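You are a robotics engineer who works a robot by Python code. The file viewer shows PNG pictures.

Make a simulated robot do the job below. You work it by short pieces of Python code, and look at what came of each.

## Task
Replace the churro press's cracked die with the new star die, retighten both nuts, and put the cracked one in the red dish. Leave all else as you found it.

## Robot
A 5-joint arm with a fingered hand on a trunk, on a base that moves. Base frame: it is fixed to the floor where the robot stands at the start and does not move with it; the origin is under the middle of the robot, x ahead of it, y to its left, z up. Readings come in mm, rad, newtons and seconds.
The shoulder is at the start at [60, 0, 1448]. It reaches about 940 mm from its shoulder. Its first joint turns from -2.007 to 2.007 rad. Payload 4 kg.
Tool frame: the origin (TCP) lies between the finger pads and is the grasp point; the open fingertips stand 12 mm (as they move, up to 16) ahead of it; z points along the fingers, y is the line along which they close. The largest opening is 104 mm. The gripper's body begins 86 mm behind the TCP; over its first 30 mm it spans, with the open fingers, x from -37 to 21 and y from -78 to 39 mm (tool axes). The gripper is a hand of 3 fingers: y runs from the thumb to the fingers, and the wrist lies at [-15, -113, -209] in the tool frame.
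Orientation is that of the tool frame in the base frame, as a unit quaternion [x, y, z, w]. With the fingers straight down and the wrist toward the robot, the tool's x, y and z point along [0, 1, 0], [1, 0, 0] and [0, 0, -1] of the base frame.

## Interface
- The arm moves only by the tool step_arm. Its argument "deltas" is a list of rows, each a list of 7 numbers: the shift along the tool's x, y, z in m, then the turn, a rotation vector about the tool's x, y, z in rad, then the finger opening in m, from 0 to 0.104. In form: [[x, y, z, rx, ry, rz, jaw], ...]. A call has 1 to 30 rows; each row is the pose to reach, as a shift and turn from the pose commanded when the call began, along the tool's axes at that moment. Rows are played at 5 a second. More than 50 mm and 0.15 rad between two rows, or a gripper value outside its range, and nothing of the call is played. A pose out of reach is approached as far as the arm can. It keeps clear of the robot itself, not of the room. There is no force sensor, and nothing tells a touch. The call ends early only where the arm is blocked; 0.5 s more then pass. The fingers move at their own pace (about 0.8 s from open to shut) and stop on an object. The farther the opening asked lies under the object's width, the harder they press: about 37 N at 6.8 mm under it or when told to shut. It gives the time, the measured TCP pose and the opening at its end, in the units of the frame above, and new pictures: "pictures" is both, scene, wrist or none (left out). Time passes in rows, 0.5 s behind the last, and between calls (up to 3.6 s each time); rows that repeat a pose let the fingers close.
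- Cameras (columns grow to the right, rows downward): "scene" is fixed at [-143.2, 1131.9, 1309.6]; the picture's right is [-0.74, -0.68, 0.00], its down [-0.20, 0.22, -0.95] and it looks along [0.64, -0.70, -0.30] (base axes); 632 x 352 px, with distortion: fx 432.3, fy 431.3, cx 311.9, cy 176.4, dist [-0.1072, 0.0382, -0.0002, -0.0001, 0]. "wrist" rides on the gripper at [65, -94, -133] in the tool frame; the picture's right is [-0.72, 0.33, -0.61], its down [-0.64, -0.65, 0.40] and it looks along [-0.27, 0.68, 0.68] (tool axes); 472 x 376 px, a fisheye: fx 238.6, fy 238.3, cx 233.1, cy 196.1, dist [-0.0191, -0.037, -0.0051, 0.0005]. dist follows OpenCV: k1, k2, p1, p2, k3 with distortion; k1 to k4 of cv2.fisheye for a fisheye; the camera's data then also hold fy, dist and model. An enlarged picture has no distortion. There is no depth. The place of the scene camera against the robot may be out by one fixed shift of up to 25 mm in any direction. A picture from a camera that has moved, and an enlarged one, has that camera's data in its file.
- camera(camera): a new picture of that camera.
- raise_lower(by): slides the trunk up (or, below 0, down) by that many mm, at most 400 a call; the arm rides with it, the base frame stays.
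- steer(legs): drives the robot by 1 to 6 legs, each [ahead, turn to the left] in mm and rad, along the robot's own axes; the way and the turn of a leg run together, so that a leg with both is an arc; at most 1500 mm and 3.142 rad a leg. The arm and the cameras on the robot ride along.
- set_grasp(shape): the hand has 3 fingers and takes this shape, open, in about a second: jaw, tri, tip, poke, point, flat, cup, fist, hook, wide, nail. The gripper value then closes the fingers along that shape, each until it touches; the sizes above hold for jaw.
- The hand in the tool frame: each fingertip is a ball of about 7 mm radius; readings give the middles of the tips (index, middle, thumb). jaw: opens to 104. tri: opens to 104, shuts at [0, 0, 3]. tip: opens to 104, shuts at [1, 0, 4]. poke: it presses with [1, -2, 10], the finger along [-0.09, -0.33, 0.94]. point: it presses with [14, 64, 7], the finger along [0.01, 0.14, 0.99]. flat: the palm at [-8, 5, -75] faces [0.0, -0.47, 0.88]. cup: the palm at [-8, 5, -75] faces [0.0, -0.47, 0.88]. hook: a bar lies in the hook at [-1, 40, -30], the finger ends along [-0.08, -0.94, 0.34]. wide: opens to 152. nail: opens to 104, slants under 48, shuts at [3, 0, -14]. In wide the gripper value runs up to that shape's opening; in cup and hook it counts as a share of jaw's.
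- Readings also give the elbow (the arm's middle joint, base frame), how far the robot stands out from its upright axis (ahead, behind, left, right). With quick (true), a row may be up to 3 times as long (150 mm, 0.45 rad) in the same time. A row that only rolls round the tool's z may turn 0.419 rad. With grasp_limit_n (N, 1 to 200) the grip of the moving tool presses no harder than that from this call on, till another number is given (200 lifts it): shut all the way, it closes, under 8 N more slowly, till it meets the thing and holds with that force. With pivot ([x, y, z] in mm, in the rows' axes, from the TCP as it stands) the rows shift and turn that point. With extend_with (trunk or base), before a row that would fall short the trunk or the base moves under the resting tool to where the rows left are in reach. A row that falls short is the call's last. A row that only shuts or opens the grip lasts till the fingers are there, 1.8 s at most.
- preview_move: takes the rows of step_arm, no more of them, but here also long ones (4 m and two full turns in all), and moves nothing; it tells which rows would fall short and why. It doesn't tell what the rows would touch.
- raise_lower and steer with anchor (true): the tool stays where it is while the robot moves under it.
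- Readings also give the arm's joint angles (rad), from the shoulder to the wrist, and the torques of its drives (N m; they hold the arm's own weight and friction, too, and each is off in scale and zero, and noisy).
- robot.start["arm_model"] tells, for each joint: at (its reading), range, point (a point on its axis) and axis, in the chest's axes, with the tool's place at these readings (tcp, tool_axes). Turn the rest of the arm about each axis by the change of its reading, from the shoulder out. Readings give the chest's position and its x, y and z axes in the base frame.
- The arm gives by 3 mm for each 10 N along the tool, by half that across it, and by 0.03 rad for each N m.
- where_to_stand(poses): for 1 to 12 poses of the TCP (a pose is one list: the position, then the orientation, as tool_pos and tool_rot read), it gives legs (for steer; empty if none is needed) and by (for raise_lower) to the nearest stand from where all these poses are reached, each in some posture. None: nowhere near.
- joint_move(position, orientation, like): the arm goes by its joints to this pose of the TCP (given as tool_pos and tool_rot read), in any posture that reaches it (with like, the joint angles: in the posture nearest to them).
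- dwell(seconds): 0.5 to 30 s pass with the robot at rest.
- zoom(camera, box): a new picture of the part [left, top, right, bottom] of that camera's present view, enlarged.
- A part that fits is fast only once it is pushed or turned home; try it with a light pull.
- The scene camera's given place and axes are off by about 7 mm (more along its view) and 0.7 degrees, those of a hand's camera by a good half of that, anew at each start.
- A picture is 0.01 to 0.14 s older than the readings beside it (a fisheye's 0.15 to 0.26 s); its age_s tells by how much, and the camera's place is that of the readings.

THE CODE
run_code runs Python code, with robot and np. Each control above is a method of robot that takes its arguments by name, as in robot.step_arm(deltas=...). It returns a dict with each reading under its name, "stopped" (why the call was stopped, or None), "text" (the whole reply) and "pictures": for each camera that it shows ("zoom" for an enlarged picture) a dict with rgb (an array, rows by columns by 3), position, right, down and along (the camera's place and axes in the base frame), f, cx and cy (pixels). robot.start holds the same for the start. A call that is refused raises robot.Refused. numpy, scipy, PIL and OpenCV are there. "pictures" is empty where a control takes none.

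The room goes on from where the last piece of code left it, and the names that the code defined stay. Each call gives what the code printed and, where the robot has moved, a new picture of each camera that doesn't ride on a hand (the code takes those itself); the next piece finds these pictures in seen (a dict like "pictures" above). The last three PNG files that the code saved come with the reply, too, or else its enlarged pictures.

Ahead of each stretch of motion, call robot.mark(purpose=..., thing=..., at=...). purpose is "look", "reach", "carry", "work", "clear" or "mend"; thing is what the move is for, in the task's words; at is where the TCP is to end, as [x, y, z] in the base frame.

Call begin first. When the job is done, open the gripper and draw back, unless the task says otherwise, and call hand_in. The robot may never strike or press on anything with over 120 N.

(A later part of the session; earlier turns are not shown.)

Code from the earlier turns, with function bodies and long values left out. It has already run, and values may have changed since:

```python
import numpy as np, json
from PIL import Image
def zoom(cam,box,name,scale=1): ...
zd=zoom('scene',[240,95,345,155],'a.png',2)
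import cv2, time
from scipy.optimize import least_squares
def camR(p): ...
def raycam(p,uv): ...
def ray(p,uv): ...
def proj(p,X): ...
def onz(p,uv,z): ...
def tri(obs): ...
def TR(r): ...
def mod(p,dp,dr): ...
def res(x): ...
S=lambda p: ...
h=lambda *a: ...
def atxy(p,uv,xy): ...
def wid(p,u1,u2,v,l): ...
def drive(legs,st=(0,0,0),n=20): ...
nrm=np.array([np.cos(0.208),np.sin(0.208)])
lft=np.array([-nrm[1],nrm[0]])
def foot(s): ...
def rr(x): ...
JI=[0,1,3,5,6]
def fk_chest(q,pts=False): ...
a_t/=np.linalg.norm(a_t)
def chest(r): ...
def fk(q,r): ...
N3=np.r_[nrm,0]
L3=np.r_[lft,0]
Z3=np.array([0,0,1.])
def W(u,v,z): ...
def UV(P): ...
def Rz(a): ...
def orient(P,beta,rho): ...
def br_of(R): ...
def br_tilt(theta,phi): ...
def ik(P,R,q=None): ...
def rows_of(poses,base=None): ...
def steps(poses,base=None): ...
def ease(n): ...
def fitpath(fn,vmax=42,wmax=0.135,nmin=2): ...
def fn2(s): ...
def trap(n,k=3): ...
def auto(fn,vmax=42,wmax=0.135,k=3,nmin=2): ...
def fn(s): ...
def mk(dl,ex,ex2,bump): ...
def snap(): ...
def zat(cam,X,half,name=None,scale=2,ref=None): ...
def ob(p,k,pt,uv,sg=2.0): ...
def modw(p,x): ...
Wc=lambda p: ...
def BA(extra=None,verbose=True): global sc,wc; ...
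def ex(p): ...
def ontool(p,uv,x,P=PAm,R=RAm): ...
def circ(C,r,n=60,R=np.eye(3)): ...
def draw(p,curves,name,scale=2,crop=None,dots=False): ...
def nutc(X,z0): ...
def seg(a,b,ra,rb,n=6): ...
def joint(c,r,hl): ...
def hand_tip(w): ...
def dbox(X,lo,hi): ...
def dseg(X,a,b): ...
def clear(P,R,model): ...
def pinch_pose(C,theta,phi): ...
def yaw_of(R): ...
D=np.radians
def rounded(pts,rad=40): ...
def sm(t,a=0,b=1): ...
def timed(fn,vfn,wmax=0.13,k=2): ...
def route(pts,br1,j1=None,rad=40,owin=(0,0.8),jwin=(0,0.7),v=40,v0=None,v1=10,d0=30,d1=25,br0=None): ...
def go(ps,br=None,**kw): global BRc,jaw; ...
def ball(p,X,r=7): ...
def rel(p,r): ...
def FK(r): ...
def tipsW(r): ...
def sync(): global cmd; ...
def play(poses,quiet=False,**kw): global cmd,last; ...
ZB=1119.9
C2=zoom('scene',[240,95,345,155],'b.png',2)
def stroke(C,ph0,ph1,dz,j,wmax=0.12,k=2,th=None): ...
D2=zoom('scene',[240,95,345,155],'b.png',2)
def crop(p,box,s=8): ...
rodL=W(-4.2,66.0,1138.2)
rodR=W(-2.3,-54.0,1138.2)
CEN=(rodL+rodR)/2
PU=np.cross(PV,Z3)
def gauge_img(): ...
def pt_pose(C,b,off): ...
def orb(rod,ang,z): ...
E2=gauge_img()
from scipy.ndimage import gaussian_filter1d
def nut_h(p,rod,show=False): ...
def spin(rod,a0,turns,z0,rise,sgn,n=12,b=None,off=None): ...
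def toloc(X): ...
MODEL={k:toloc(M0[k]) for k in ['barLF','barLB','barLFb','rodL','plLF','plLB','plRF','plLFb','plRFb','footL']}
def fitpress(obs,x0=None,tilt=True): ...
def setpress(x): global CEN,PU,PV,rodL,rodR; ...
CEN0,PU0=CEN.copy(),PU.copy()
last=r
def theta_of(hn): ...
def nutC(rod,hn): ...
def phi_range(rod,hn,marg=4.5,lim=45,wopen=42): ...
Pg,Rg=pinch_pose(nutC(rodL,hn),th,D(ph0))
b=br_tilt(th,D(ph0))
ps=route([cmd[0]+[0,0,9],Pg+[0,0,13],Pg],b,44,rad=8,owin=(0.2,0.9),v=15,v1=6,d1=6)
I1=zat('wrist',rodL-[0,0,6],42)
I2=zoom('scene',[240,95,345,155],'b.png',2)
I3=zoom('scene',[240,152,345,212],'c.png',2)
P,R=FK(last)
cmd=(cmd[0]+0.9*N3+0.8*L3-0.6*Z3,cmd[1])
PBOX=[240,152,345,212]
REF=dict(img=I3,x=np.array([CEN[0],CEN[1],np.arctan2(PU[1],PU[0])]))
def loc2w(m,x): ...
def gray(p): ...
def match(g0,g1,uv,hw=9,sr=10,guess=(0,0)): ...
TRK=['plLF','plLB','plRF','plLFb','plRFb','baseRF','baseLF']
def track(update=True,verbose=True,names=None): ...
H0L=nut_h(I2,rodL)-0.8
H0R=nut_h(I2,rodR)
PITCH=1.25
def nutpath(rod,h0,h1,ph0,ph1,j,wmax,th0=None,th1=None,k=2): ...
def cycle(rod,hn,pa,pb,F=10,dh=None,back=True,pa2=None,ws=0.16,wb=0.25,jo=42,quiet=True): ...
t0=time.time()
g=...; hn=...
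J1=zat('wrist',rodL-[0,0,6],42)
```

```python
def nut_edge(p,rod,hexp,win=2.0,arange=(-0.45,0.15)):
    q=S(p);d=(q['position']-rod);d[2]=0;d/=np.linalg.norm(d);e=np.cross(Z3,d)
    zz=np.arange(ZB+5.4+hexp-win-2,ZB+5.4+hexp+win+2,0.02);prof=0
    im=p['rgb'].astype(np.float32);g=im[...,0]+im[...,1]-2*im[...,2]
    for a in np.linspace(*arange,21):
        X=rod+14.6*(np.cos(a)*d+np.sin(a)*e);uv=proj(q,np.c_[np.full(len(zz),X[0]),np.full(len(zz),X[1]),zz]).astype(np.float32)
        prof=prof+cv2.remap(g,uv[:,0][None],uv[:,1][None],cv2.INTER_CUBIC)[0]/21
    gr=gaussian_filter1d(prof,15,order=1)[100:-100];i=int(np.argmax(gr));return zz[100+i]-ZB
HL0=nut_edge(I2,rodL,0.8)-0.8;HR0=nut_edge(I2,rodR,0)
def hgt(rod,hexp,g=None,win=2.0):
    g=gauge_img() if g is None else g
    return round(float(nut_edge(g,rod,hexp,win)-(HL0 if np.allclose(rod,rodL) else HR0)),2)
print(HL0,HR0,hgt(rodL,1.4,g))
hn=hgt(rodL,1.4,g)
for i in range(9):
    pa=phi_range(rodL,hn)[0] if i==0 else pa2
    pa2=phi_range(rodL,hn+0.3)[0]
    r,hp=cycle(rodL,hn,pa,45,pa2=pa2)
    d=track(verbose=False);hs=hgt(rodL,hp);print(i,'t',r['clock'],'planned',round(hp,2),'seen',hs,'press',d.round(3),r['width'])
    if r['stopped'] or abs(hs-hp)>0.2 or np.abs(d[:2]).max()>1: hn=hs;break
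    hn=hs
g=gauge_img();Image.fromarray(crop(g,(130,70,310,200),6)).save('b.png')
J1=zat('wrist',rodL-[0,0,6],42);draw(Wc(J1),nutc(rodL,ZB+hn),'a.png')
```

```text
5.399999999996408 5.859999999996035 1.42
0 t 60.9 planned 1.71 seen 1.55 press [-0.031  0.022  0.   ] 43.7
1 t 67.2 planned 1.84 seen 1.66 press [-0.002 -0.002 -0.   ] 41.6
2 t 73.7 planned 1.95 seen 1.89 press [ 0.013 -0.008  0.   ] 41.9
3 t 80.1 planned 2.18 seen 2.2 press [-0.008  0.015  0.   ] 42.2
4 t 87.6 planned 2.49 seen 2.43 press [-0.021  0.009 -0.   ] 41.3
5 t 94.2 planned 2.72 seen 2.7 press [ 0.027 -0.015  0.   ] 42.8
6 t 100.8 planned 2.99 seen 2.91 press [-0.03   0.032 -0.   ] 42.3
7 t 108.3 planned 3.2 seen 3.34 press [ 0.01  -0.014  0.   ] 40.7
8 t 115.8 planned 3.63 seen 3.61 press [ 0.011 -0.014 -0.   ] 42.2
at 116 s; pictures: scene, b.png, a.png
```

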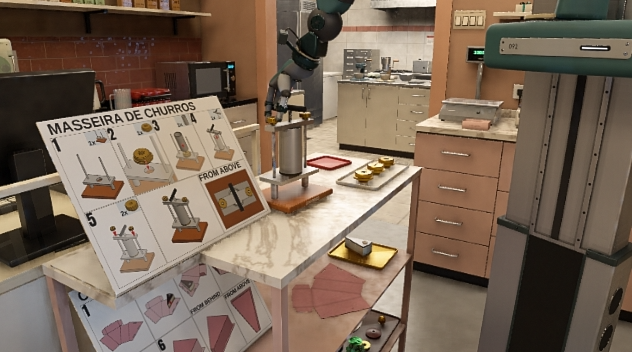

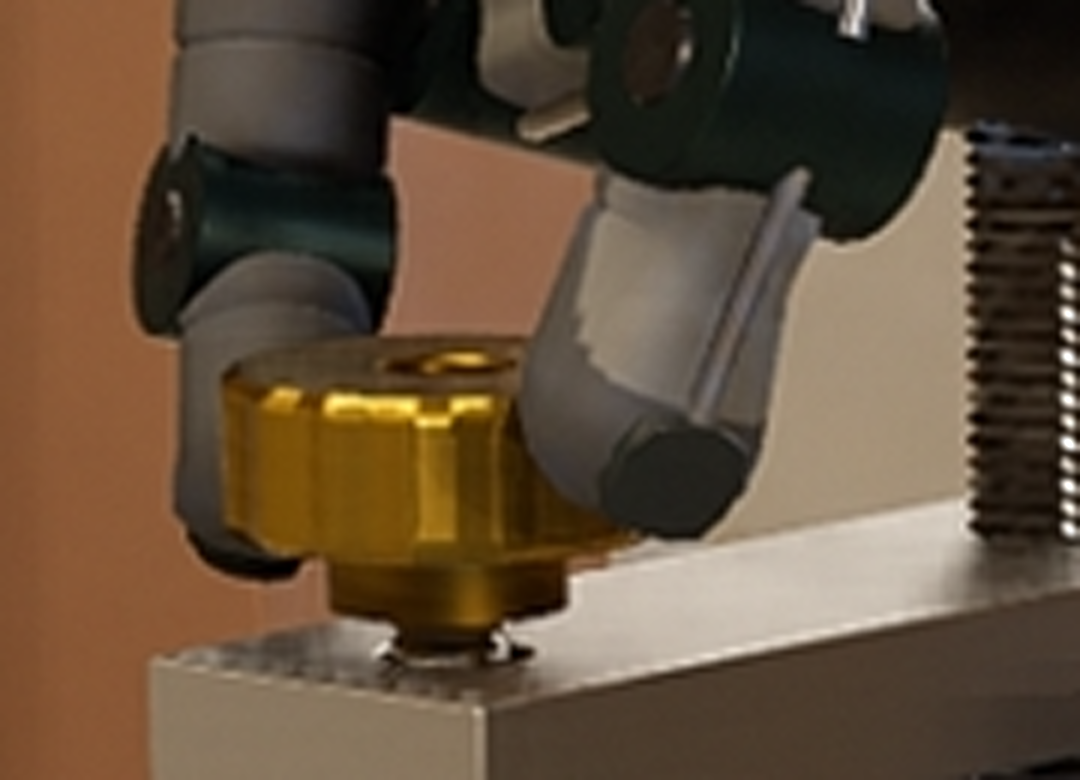

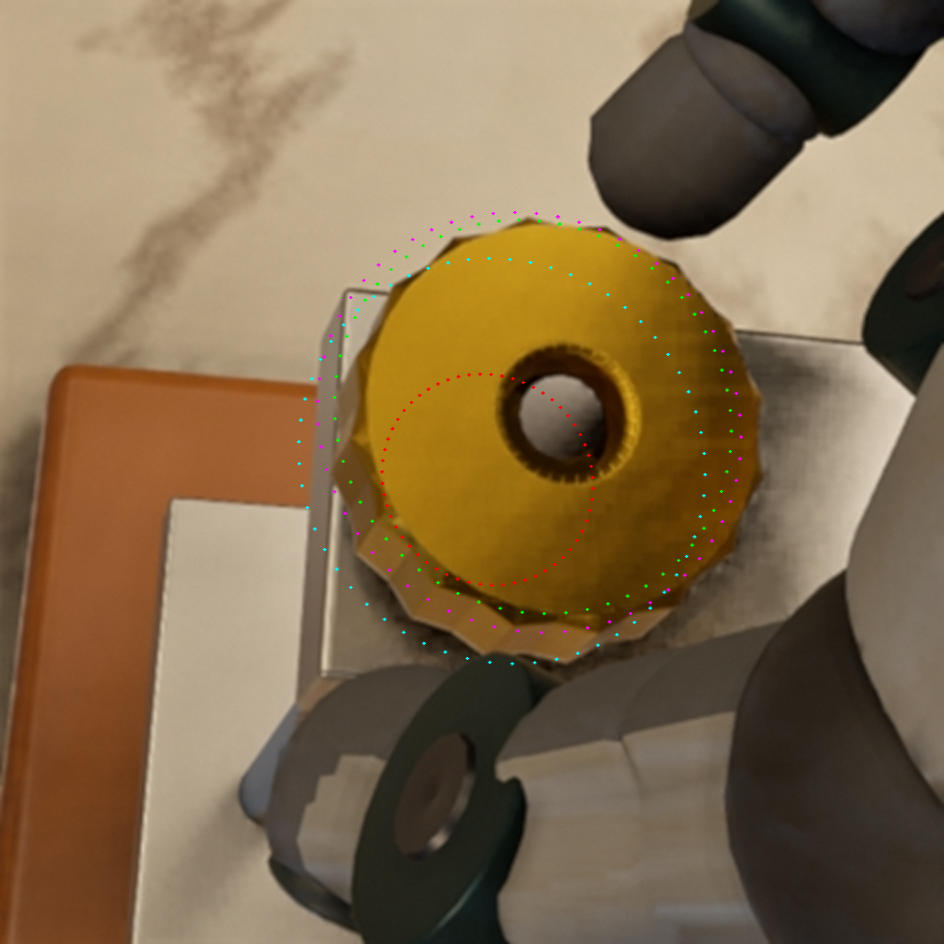

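```python
setpress([*(W(-11.1,14.4,0)[:2]),0.208+D(-5.95)]);REF['x']=np.array([CEN[0],CEN[1],np.arctan2(PU[1],PU[0])])
HL0=nut_edge(I2,rodL,0.8)-0.8;HR0=nut_edge(I2,rodR,0);print(hgt(rodL,3.6,g))
BV=np.pi/2-np.arctan2(a_t[2],a_t[1])
HT=np.array([0,a_t[2],-a_t[1]])   # horizontal direction thumb->index, in tool axes, with the roll axis plumb
def top_off(zi=-9.5,ri=21.0,wi=13.0):
    """tool-frame place of the middle of the nut's top face, given where the index tip's centre is to sit"""
    it=np.array([0.,wi/2+6.6,4.2]);return it-ri*HT+zi*a_t
def roll_pose(rod,ztop_,rho,off): return pt_pose([rod[0],rod[1],ztop_],(BV,rho),off)
off=top_off();print(off)
th_=np.array([0,-6.5-7.9,3.0])-off;print('thumb centre: radius',th_@HT,'height',-th_@a_t)
for nm,rod in (('L',rodL),('R',rodR)):
    for hn_ in (3.6,12):
        for ro in (-170,-150,-120,-90,-60,-50,-40,-30,0,30,40,50,60,90,120,150,170):
            P,R=roll_pose(rod,ZB+16+hn_,D(ro),off);q,e=ik(P,R,[1.1,1.2,0,1.3,0,0.6,D(ro)])
            c=np.minimum(clear(P,R,hand_tip(13)),clear(P+[0,0,2.5],R,hand_tip(24)))
            if c[1:].min()<14 or abs(ro)>160: print(nm,hn_,ro,round(yaw_of(R)),c,q[JI].round(2),round(e,1))
```

```text
3.68
[-0.    -9.388  9.252]
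thumb centre: radius -0.23980662952400764 height 8.008872447074902
L 3.6 -170 -174 [ 4.2 35.8 46.7 93. ] [ 0.96  0.85  1.66  0.63 -2.97] 0.0
L 3.6 30 -20 [ 3.6 13.7 34.4 72.6] [1.07 1.03 1.28 0.83 0.52] 0.0
L 3.6 40 -31 [ 2.9  2.3 28.6 81.9] [1.08 1.01 1.32 0.81 0.7 ] 0.0
L 3.6 50 -41 [ 2.4 -7.3 20.7 87.3] [1.08 0.99 1.37 0.78 0.87] 0.0
L 3.6 60 -51 [  1.6 -12.8  11.3  90.8] [1.09 0.97 1.41 0.76 1.05] 0.0
L 3.6 90 -81 [  1.6 -13.7  -9.4  94.8] [1.09 0.91 1.54 0.69 1.57] 0.0
L 3.6 120 -110 [  1.6 -13.4   2.7  93. ] [1.06 0.87 1.63 0.64 2.09] 0.0
L 3.6 150 -138 [ 2.1 -2.7 28.3 91.1] [1.02 0.85 1.68 0.62 2.62] 0.0
L 3.6 170 -156 [ 3.  17.9 40.8 91.4] [0.99 0.84 1.68 0.61 2.97] 0.0
L 12 -170 -174 [11.5 35.9 47.4 96.3] [ 0.96  0.83  1.67  0.64 -2.97] 0.0
L 12 40 -31 [11.   2.5 30.5 84. ] [1.08 1.   1.33 0.82 0.7 ] 0.0
L 12 50 -41 [10.5 -5.8 20.9 90. ] [1.08 0.98 1.37 0.8  0.87] 0.0
L 12 60 -51 [10.  -7.9 11.6 93.6] [1.09 0.95 1.42 0.77 1.05] 0.0
L 12 90 -81 [ 10.  -13.6  -7.7  98.2] [1.09 0.89 1.54 0.71 1.57] 0.0
L 12 120 -110 [10.  -9.8  3.7 96.6] [1.06 0.85 1.64 0.66 2.09] 0.0
L 12 150 -138 [10.2 -2.2 29.4 94.5] [1.02 0.83 1.68 0.63 2.62] 0.0
L 12 170 -156 [11.  18.1 40.8 94.8] [0.99 0.83 1.69 0.63 2.97] 0.0
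R 3.6 -170 174 [  4.3  26.9  42.5 189.4] [ 1.17  0.82  1.73  0.59 -2.97] 0.0
R 3.6 -150 155 [  3.3   8.6  31.8 178.2] [ 1.15  0.84  1.69  0.61 -2.62] 0.0
R 3.6 -120 126 [  1.6 -13.8   9.5 151.7] [ 1.13  0.89  1.59  0.66 -2.09] 0.0
R 3.6 -90 96 [  1.6 -13.6  -7.3 118.6] [ 1.13  0.94  1.47  0.73 -1.57] 0.0
R 3.6 -60 65 [  1.6 -12.2   7.8 102.2] [ 1.15  1.    1.35  0.79 -1.05] 0.0
R 3.6 -50 54 [  1.6 -10.   17.6 104.7] [ 1.17  1.01  1.32  0.81 -0.87] 0.0
R 3.6 -40 43 [  2.   -3.6  27.5 111.4] [ 1.18  1.03  1.3   0.82 -0.7 ] 0.0
R 3.6 -30 32 [  2.5   8.9  36.4 121.8] [ 1.2   1.03  1.28  0.83 -0.52] 0.0
R 3.6 170 -168 [  3.9  40.3  47.2 188. ] [1.2  0.81 1.75 0.58 2.97] 0.0
R 12 -170 174 [ 11.5  26.7  44.9 191.1] [ 1.17  0.8   1.73  0.6  -2.97] 0.0
R 12 -150 155 [ 11.1   9.2  34.6 180.8] [ 1.15  0.82  1.69  0.63 -2.62] 0.0
R 12 -120 126 [ 10.   -8.5   9.8 154.4] [ 1.13  0.87  1.6   0.68 -2.09] 0.0
R 12 -90 96 [ 10.  -13.4  -6.1 121.7] [ 1.13  0.93  1.47  0.74 -1.57] 0.0
R 12 -60 65 [ 10.   -9.3   8.3 104.5] [ 1.15  0.98  1.36  0.8  -1.05] 0.0
R 12 -50 54 [ 10.   -7.4  18.4 106.6] [ 1.17  1.    1.32  0.82 -0.87] 0.0
R 12 -40 43 [ 10.1  -3.   28.7 113. ] [ 1.18  1.01  1.3   0.83 -0.7 ] 0.0
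R 12 -30 32 [ 10.8   9.   36.4 123. ] [ 1.2   1.02  1.28  0.84 -0.52] 0.0
R 12 170 -168 [ 11.3  41.8  48.2 189.8] [1.2  0.8  1.75 0.59 2.97] 0.0
at 116 s; pictures: none, as the robot has not moved
```

```python
hn=3.65
def tipsT(w): return np.array([[0,w/2+6.6,4.2],[0,-w/2-7.9,3.0]])
def nut_clear(P,R,w,rod,hn_):
    c,rd=hand_tip(w);X=P+c@R.T;rr_=np.linalg.norm((X-rod)[:,:2],axis=1);z=X[:,2]-(ZB+hn_)
    dr=np.maximum(rr_-15,0);dz=np.maximum(np.maximum(z-16,5-z),0);return round(float((np.hypot(dr,dz)-rd).min()),1)
off=top_off(zi=-8.5)
RA_L,RB_L=34,-166
Pg,Rg=roll_pose(rodL,ZB+16+hn,D(RA_L),off)
ps=route([cmd[0]+[0,0,8],Pg+[0,0,8],Pg],(BV,D(RA_L)),24,rad=6,owin=(0.05,0.9),jwin=(0.45,0.95),v=12,v1=5,d1=4)
for P,R,j in ps: print(UV(P).round(),round(j),clear(P,R,hand_tip(j)),nut_clear(P,R,j,rodL,hn))
print(robot.preview_move(deltas=rows_of(ps))['text'])
```

```text
[  -3.   72. 1141.] 42 [ 9.5  6.1 21.6 79.3] 5.5
[  -2.   72. 1145.] 42 [10.5  7.2 25.  79.6] 6.4
[  -0.   71. 1146.] 42 [10.7  7.4 28.1 79.5] 7.2
[   2.   70. 1148.] 39 [10.3  7.4 31.  78.8] 7.0
[   5.   68. 1148.] 32 [ 9.7  8.3 33.1 78.4] 5.7
[   6.   67. 1145.] 24 [ 6.5  9.1 32.9 77.3] 3.5
[   6.   67. 1142.] 24 [ 4.9  9.  32.2 76.9] 3.3
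every row is in reach
fingertips at the last pose, as now bent (base frame): [[629.0, 462.0, 1122.0], [632.0, 452.0, 1183.0], [586.0, 476.0, 1157.0]]
at 116 s; pictures: scene
```

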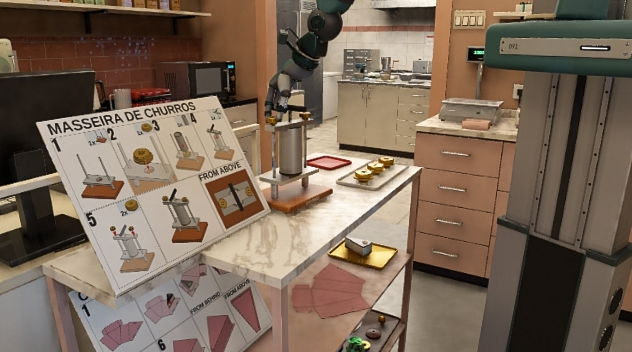

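```python
robot.mark(purpose='work',thing='left nut',at=Pg.tolist())
r=go(ps+[(Pg,Rg,0)],(BV,D(RA_L)),grasp_limit_n=8)
def show(rod,hn_,cx=130):
    g=gauge_img();Image.fromarray(crop(g,(cx,50,cx+190,200),6)).save('b.png')
    J=zat('wrist',np.r_[rod[:2],ZB+hn_+12],42,'a.png');return g,J
g,J=show(rodL,hn);track()
```

```text
t 119.0 uvz [   8.1   66.9 1142. ] err uvz [ 1.7 -0.5 -0.2] [ 0.001 -0.003 -0.001] w 1.7 tq [ -0.46 -18.8   -4.89   0.69  -0.14] tips [[1.8, 9.0, 3.3], [-9.2, -3.1, -48.9], [0.1, -6.7, 2.2]]
press moved [-0.03  0.04  0.01] now [-11.1  14.4] -5.94 n 7 rms 0.04
at 119 s; pictures: scene, b.png, a.png
```

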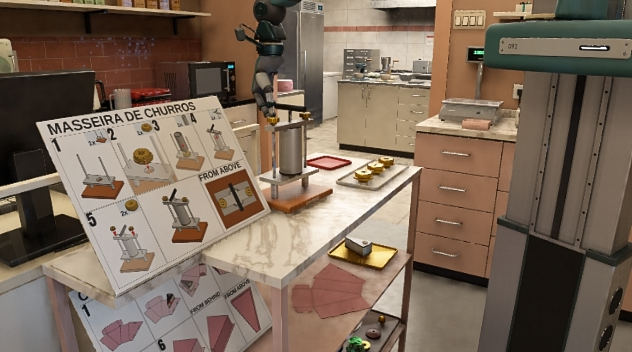

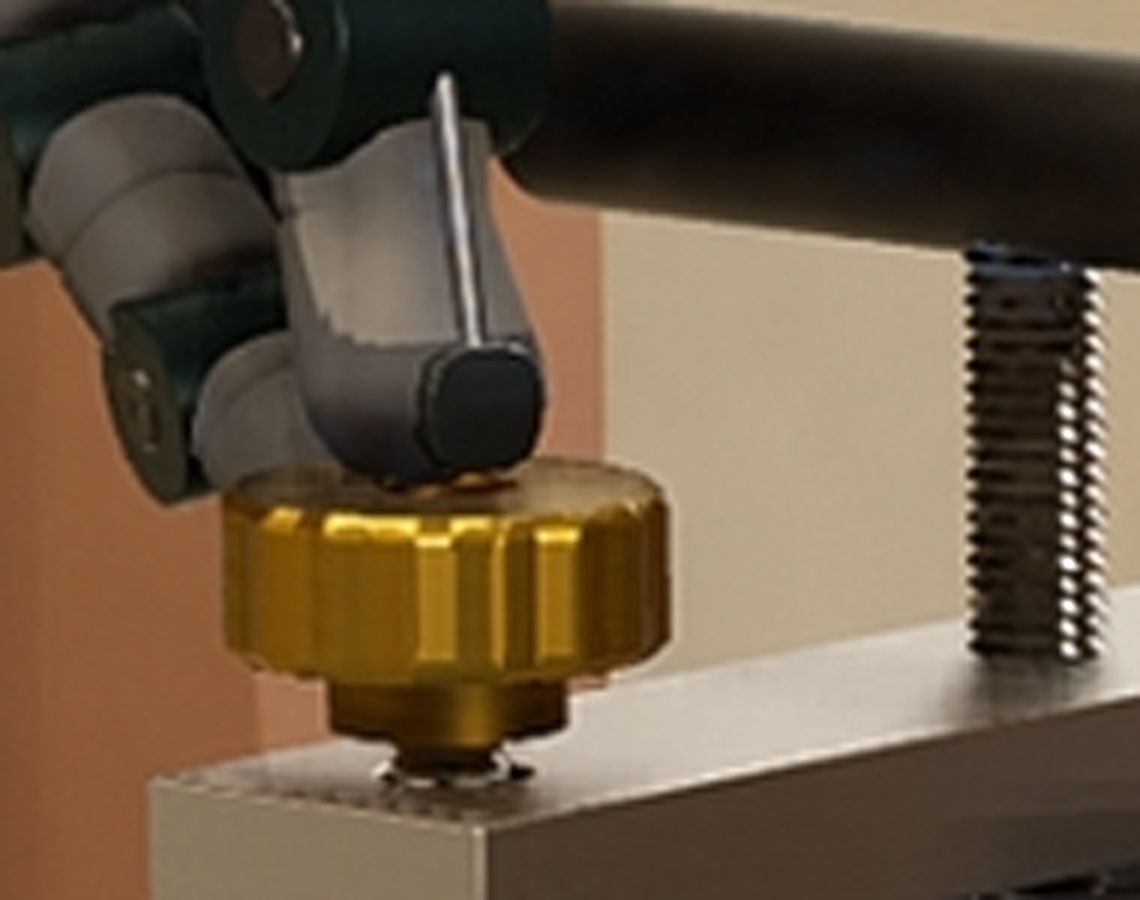

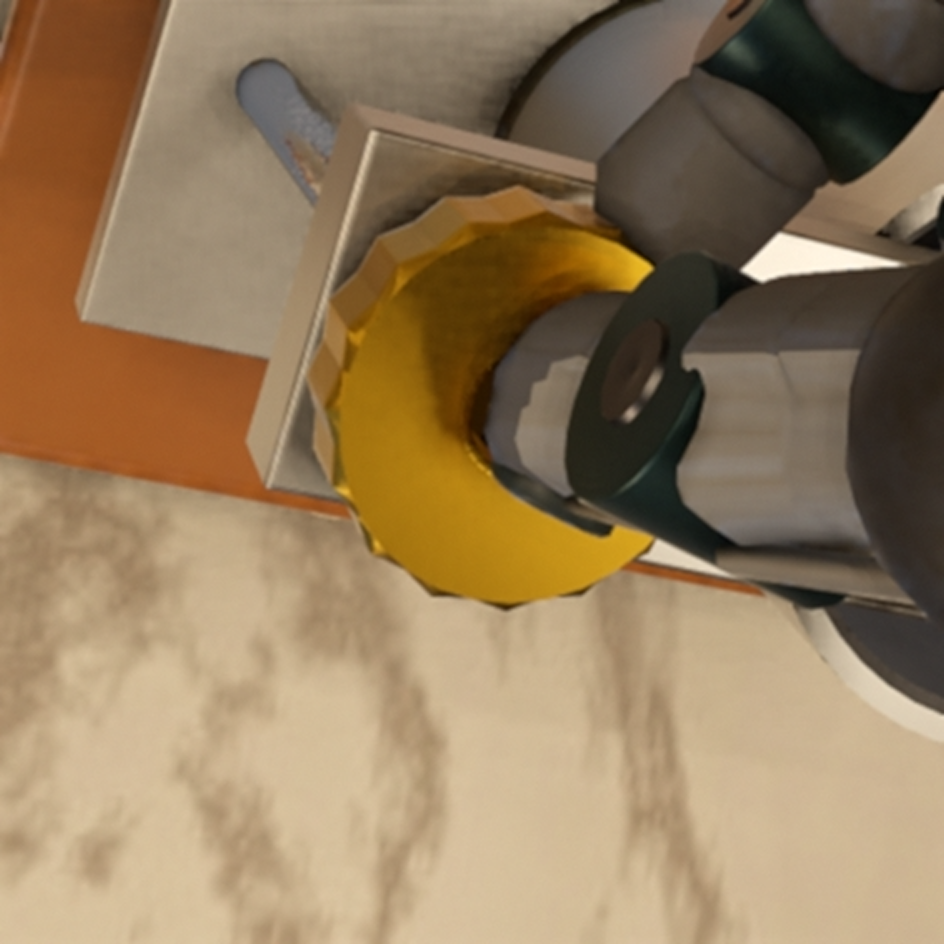

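```python
r=robot.dwell(seconds=0.5);last=r
for P,R in (FK(r),cmd):
    t=P+np.array(r['fingertips'])@R.T
    print([( round(float((x-rodL)@(R@HT)),1),round(float((x-rodL)@R[:,0]),1),round(float(x[2]-ZB-16-hn),1)) for x in t[[0,2]]])
print(r['fingertips'],r['width'],r['joint torques'])
t=cmd[0]+np.array(r['fingertips'])@cmd[1].T
g=gauge_img();J=zat('wrist',np.r_[rodL[:2],ZB+hn+12],42)
draw(Wc(J),nutc(rodL,ZB+hn)[:2]+[ball(J,t[0]),ball(J,t[2])],'a.png')
draw(S(g),nutc(rodL,ZB+hn)[:2]+[ball(g,t[0]),ball(g,t[2])],'b.png',6,(780,300,1920,1200))
```

```text
[(18.9, 1.4, -5.4), (9.4, -0.0, 5.3)]
[(16.4, 1.6, -5.5), (6.9, 0.2, 5.2)]
[[1.6, 7.6, 4.6], [-9.0, -5.1, -53.6], [0.2, -6.5, 1.8]] 0.2 [-0.87, -18.81, -0.91, -4.48, -0.03, 0.78, -0.15]
at 119 s; pictures: scene, a.png, b.png
```

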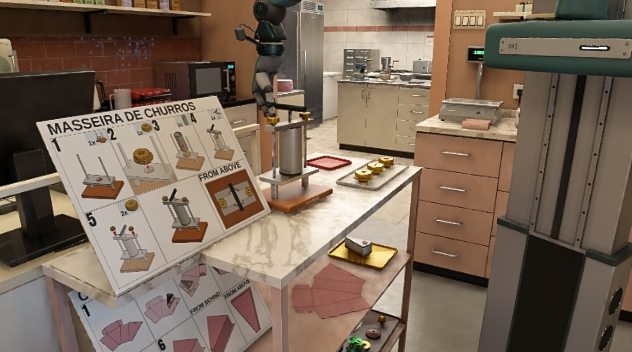

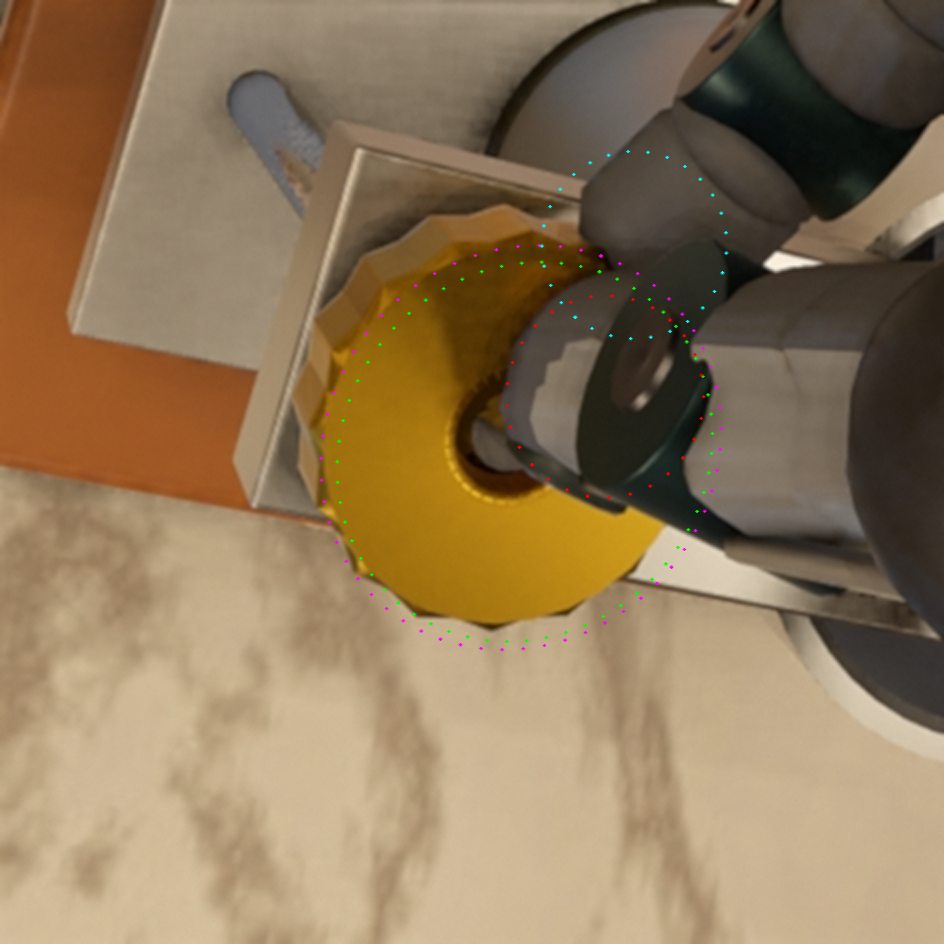

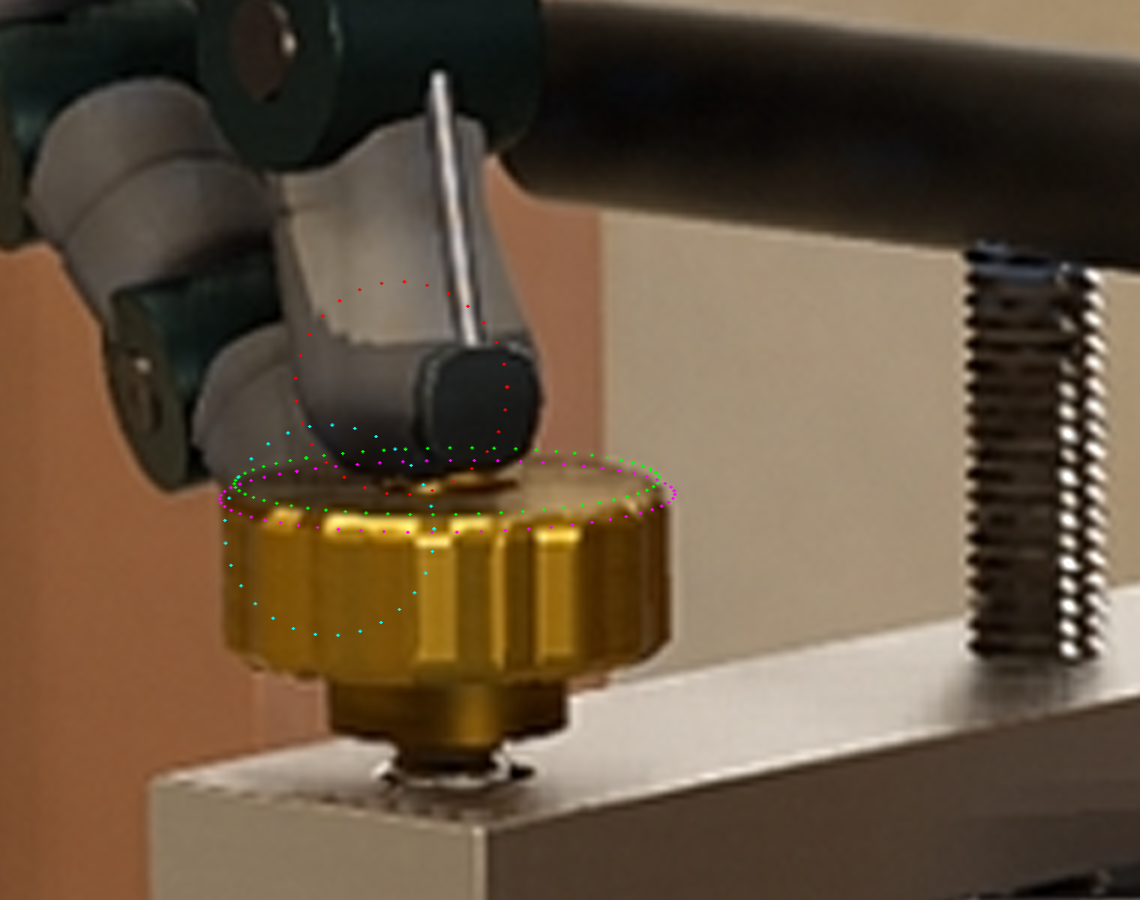

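```python
NT=15.6
def top_off(zi,ri=18.8):
    dy=(-zi+4.7-1.8)/0.602
    it=np.array([0.6,dy/2+0.3,4.4]);return it-ri*HT+zi*a_t-np.array([0.6,0,0])*0.5
def zi_of(hn_): return max(-12.3,-(7.0+hn_))
def rollpath(rod,h0,h1,r0,r1,j,wmax,bump=0,k=2):
    def fn(t):
        hh=h0+(h1-h0)*t
        P,R=roll_pose(rod,ZB+NT+hh+bump*min(1,6*t,6*(1-t)),D(r0+(r1-r0)*t),top_off(zi_of(hh)));return P,R,j
    return auto(fn,40,wmax,k)
off=top_off(zi_of(hn));print(off)
Pg,Rg=roll_pose(rodL,ZB+NT+hn,D(RA_L),off);print(UV(Pg),UV(cmd[0]))
ps=[(cmd[0],cmd[1],22),(Pg,Rg,22),(Pg,Rg,0)]
st=rollpath(rodL,hn,hn+0.6,RA_L,RB_L,0,0.2)
print(len(st),np.array([clear(P,R,hand_tip(9)) for P,R,j in st]).min(0))
robot.mark(purpose='work',thing='left nut',at=st[-1][0].tolist())
r=go(ps,(BV,D(RA_L)),grasp_limit_n=8)
t=FK(r)[0]+np.array(r['fingertips'])@FK(r)[1].T;R=FK(r)[1]
print([( round(float((x-rodL)@(R@HT)),1),round(float((x-rodL)@R[:,0]),1),round(float(x[2]-ZB-NT-hn),1)) for x in t[[0,2]]])
g,J=show(rodL,hn);track()
```

```text
[ 0.3   -9.869  7.209]
[   5.468   67.684 1138.96 ] [   6.391   67.468 1142.287]
20 [ 1.4 14.7 34.1 23.4]
t 122.5 uvz [   4.9   68.2 1139.5] err uvz [-0.5  0.5  0.5] [ 0.    -0.002 -0.004] w 11.9 tq [  1.71 -17.85  -5.25  -0.64  -0.08] tips [[1.2, 14.0, 3.0], [-7.7, -3.8, -51.9], [0.0, -8.9, 3.0]]
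[(20.9, 1.1, -10.5), (2.6, -0.1, 3.3)]
press moved [-0.03  0.04  0.01] now [-11.2  14.5] -5.93 n 7 rms 0.07
at 123 s; pictures: scene, b.png, a.png
```

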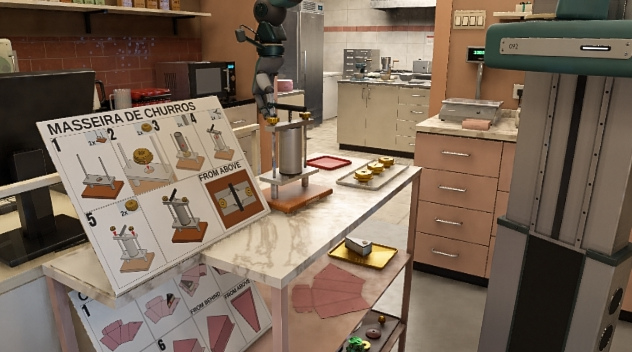

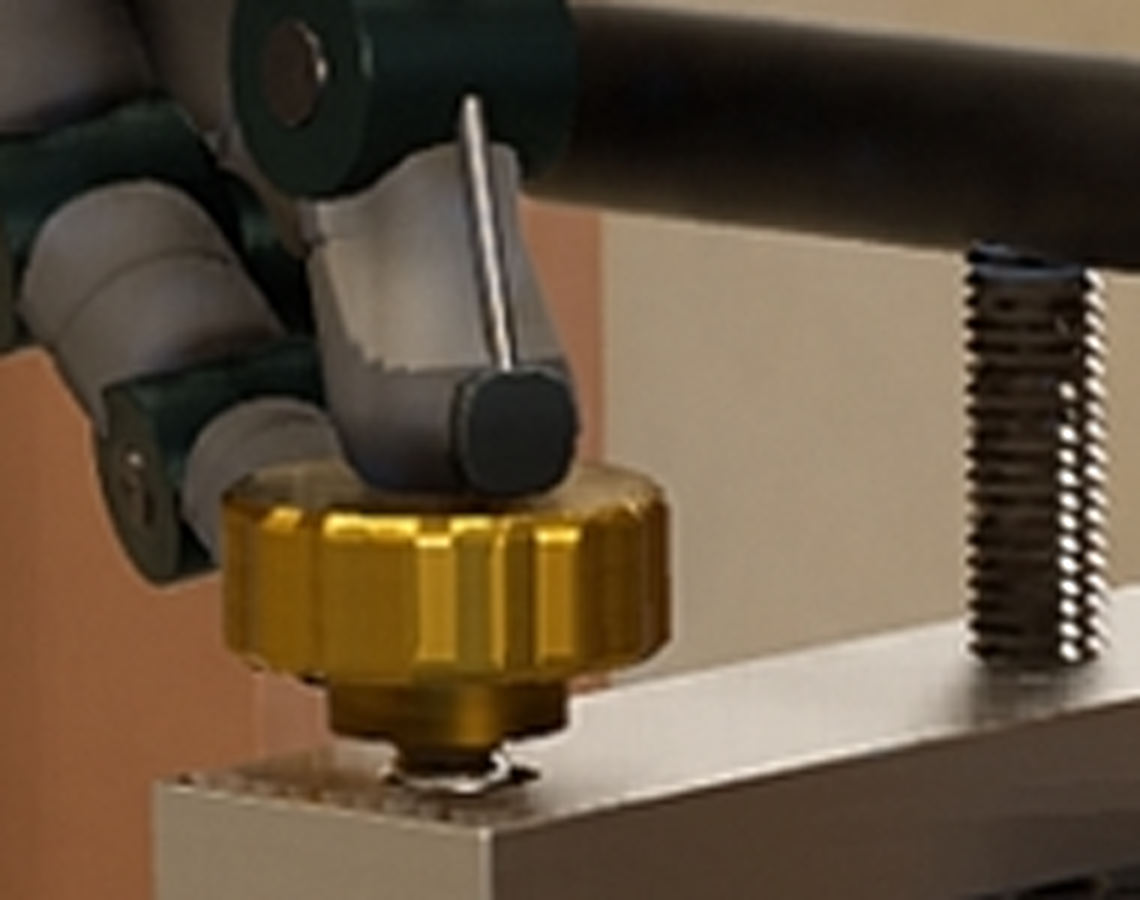

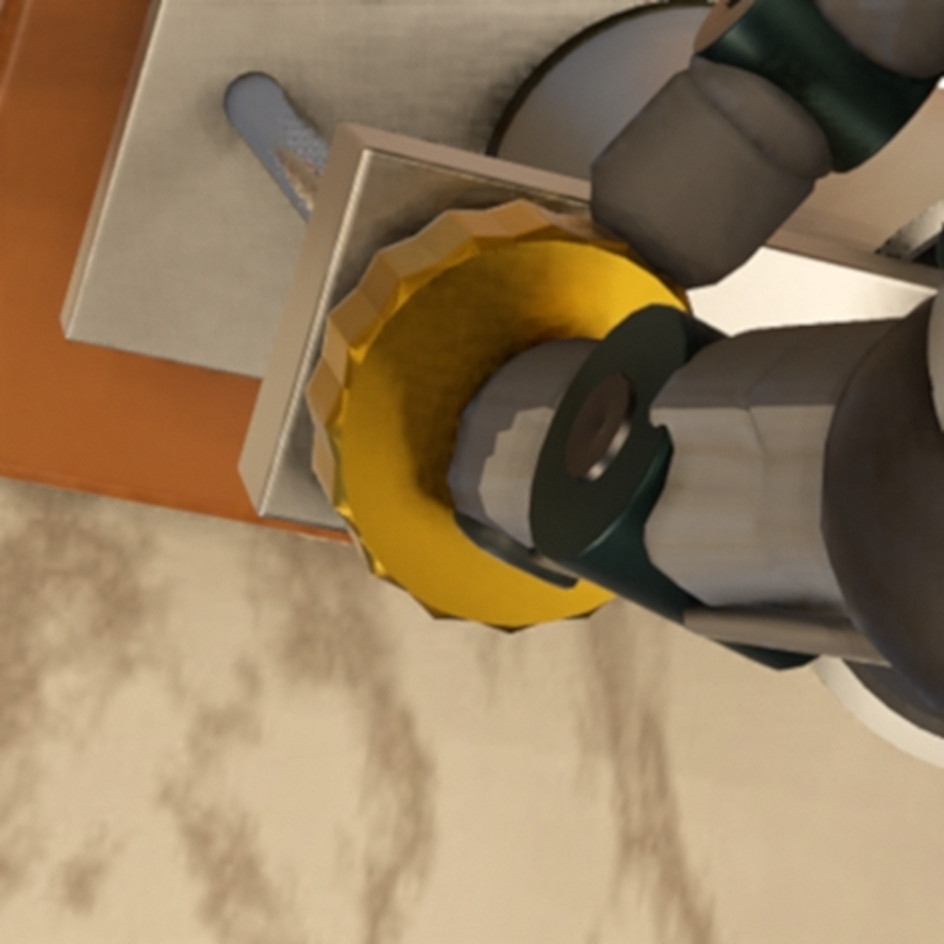

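```python
r=go(st,(BV,D(RB_L)),quick=True)
t=FK(r)[0]+np.array(r['fingertips'])@FK(r)[1].T;R=FK(r)[1]
print([( round(float((x-rodL)@(R@HT)),1),round(float((x-rodL)@R[:,0]),1),round(float(x[2]-ZB-NT-hn-.6),1)) for x in t[[0,2]]])
track();g,J=show(rodL,hn);print(hgt(rodL,hn+.5,g))
```

```text
t 126.9 uvz [ -17.3   75.8 1139.9] err uvz [-0.6  0.6  0.6] [ 0.002 -0.007  0.005] w 10.0 tq [  1.31 -14.3   -2.76   0.63  -0.07] tips [[1.6, 11.6, 2.9], [-8.0, -2.2, -54.7], [-1.7, -9.5, 4.0]]
[(20.0, 0.7, -9.2), (2.4, -2.6, 2.7)]
press moved [ 0.03 -0.03 -0.01] now [-11.1  14.5] -5.93 n 7 rms 0.04
4.53
at 127 s; pictures: scene, b.png, a.png
```

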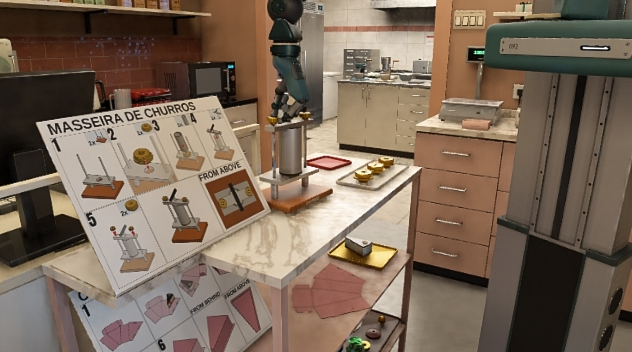

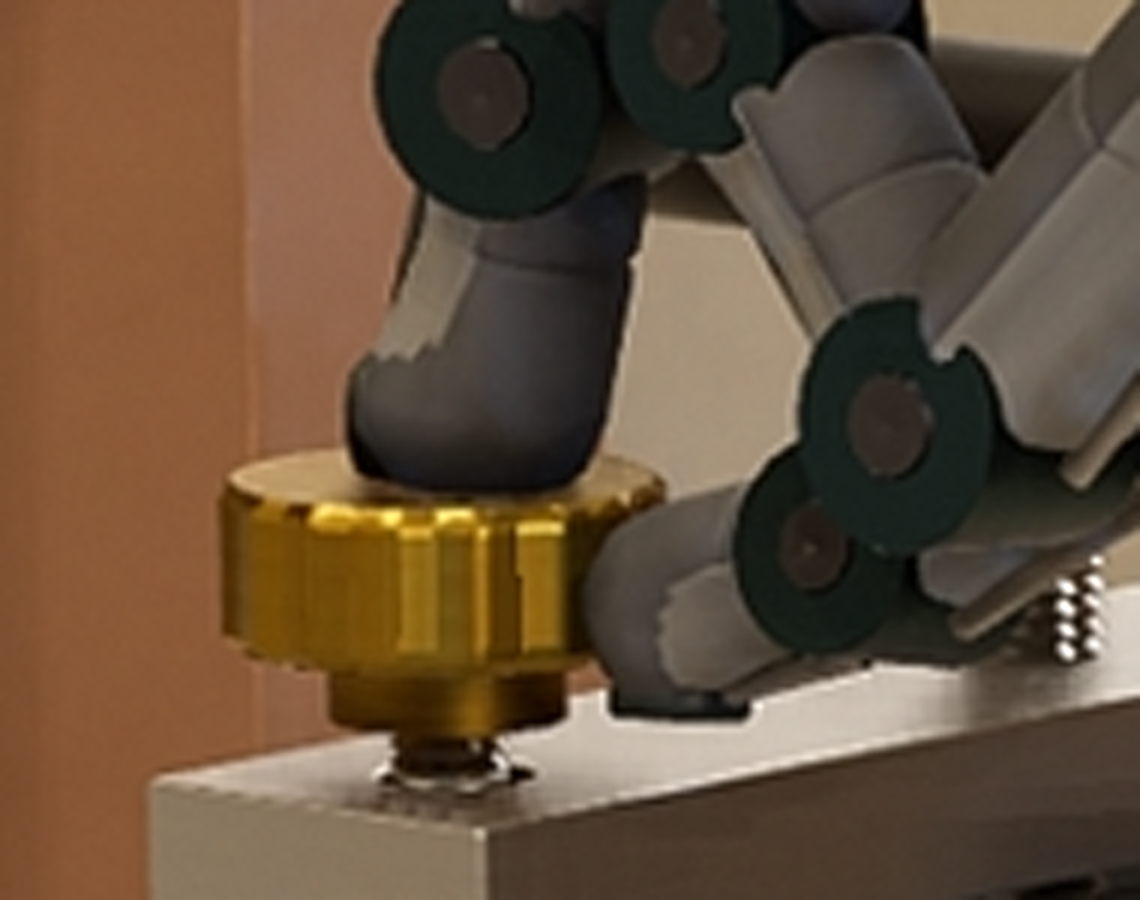

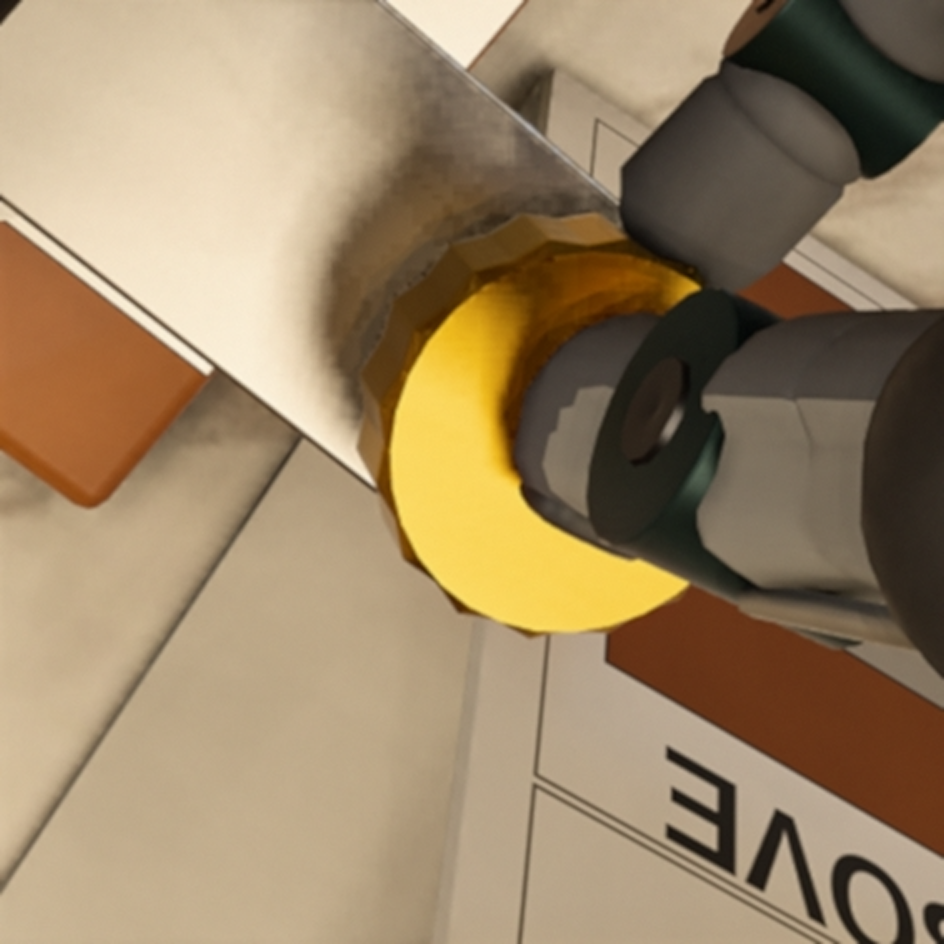

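```python
def rcycle(rod,hn_,ra,rb,first=False,F=8,ws=0.25,wb=0.38,jo=23):
    """(let go, roll back to ra,) grip, roll to rb"""
    dh=PITCH*(ra-rb)/360
    ps=[]
    if not first:
        ps+=[(cmd[0],cmd[1],jo)]+rollpath(rod,hn_,hn_,rb,ra,jo,wb,bump=2.0)
    P,R=roll_pose(rod,ZB+NT+hn_,D(ra),top_off(zi_of(hn_)))
    ps+=[(P,R,0)]+rollpath(rod,hn_,hn_+dh,ra,rb,0,ws)
    r=go(ps,(BV,D(rb)),quick=True,grasp_limit_n=F,quiet=True);return r,hn_+dh
hn=4.4
def run(rod,ra,rb,until,nmax=20):
    global hn
    up=ra>rb
    for i in range(nmax):
        if (hn>=until) if up else (hn<=until): break
        r,hp=rcycle(rod,hn,ra,rb)
        d=track(verbose=False);hs=hgt(rod,hp);e=FK(r)[0]-cmd[0]
        print(i,'t',r['clock'],'planned',round(hp,2),'seen',hs,'press',None if d is None else d.round(3),'w',r['width'],'err',e.round(1))
        if r['stopped'] or d is None or abs(hs-hp)>0.4 or np.abs(d[:2]).max()>1: hn=hs;print('check');break
        hn=0.5*(hs+hp)
run(rodL,RA_L,RB_L,11.9)
g,J=show(rodL,hn)
```

```text
0 t 134.2 planned 5.09 seen 5.27 press [-0.002 -0.014  0.   ] w 10.7 err [-1.6  0.4  0. ]
1 t 141.4 planned 5.88 seen 4.92 press [ 0.04 -0.04 -0.  ] w 7.3 err [-0.9 -0.   0.4]
check
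at 141 s; pictures: scene, b.png, a.png
```

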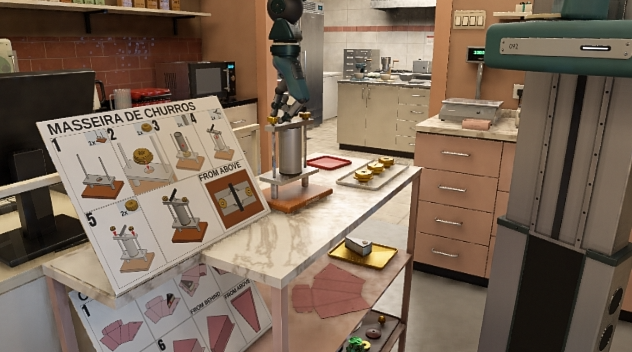

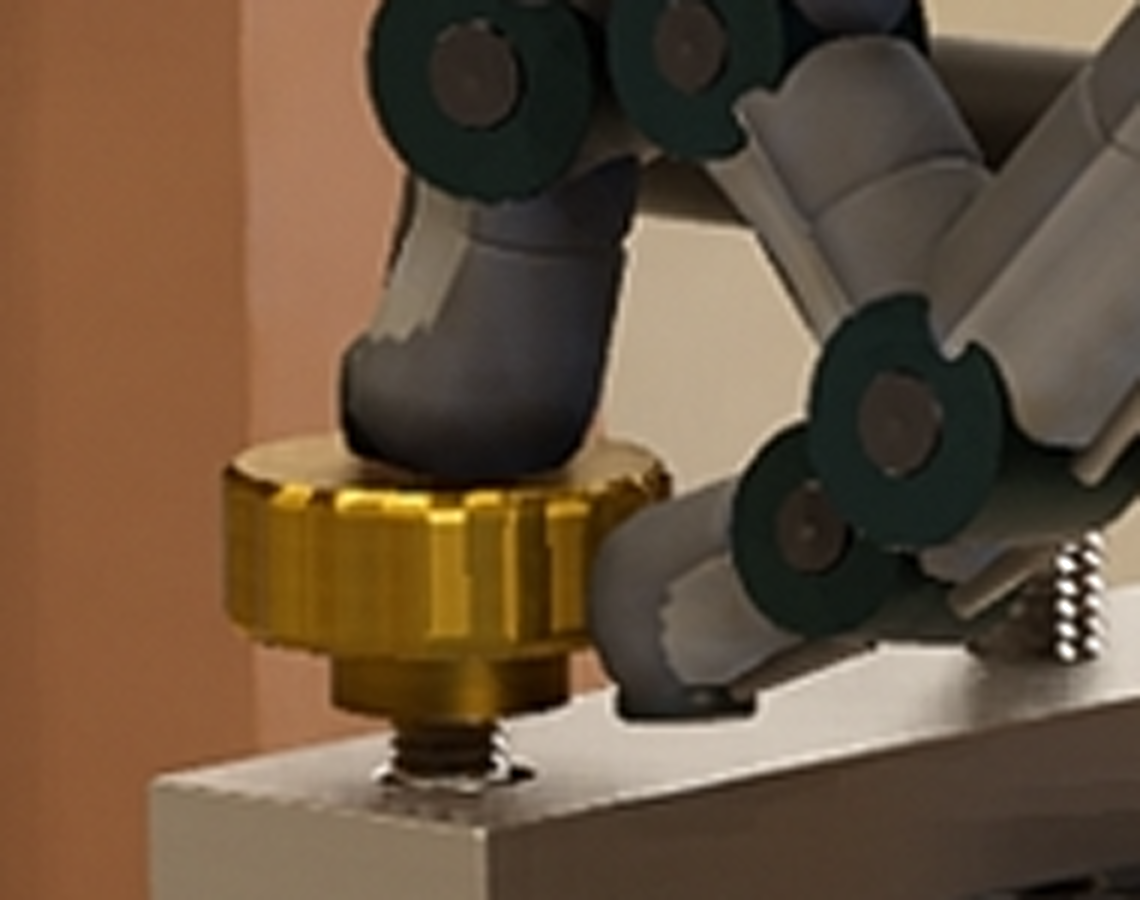

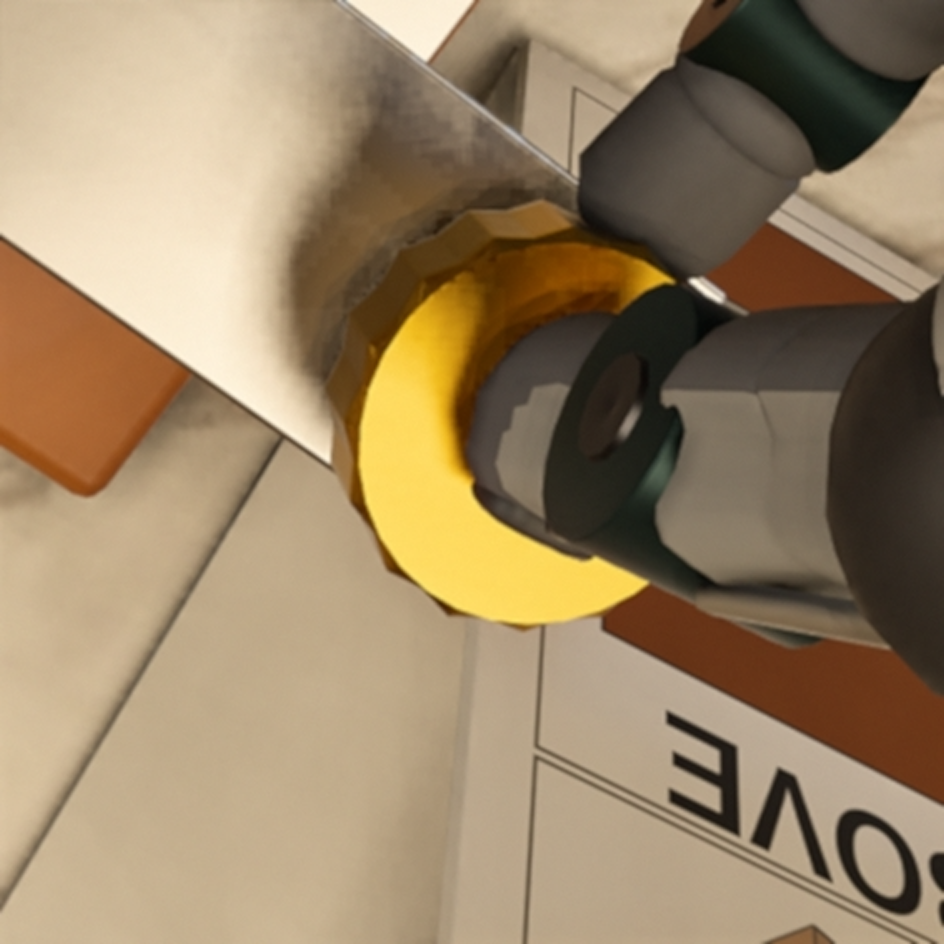

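```python
def sil_edge(p,rod,hexp,win=2.0,side=-1):
    """height of the lower outline of the nut's head, on its left (side -1) or right side in the scene picture"""
    q=S(p);d=(q['position']-rod);d[2]=0;d/=np.linalg.norm(d);e=np.cross(Z3,d)
    zz=np.arange(ZB+5+hexp-win-1,ZB+5+hexp+win+1,0.02)
    im=p['rgb'].astype(np.float32);g=im[...,2]/(im[...,1]+8);prof=0
    xs=np.linspace(9.3,13,12)*side
    for x in xs:
        X=rod+x*e+np.sqrt(14.3**2-x*x)*d;uv=proj(q,np.c_[np.full(len(zz),X[0]),np.full(len(zz),X[1]),zz]).astype(np.float32)
        prof=prof+cv2.remap(g,uv[:,0][None],uv[:,1][None],cv2.INTER_CUBIC)[0]/len(xs)
    gr=-gaussian_filter1d(prof,15,order=1)[50:-50];i=int(np.argmax(gr));return round(zz[50+i]-ZB,2),round(float(gr[i])*50,2)
print('L',[sil_edge(p,rodL,hh_) for p,hh_ in ((I2,0.8),(g,5.6))],[sil_edge(p,rodL,hh_,side=1) for p,hh_ in ((I2,0.8),(g,5.6))])
print('R',[sil_edge(I2,rodR,0,side=s_) for s_ in (-1,1)])
print(proj(S(g),rodL+10*np.cross(Z3,(S(g)['position']-rodL)/np.linalg.norm(S(g)['position']-rodL))),proj(S(g),rodL))
c0=(CEN.copy(),np.arctan2(PU[1],PU[0]))
rl0=CEN0+60*np.cross(Z3,PU0);print('first',[sil_edge(p,rl0,0) for p in (zd,C2,D2,E2)])
```

```text
L [(np.float64(5.96), 0.56), (np.float64(10.36), 0.53)] [(np.float64(3.8), 0.06), (np.float64(11.82), 0.0)]
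R [(np.float64(4.94), 0.84), (np.float64(5.78), 0.36)]
[[229.536 133.111]] [[204.577 133.423]]
first [(np.float64(5.36), 0.72), (np.float64(5.38), 0.73), (np.float64(5.58), 0.43), (np.float64(5.58), 0.63)]
at 141 s; pictures: none, as the robot has not moved
```

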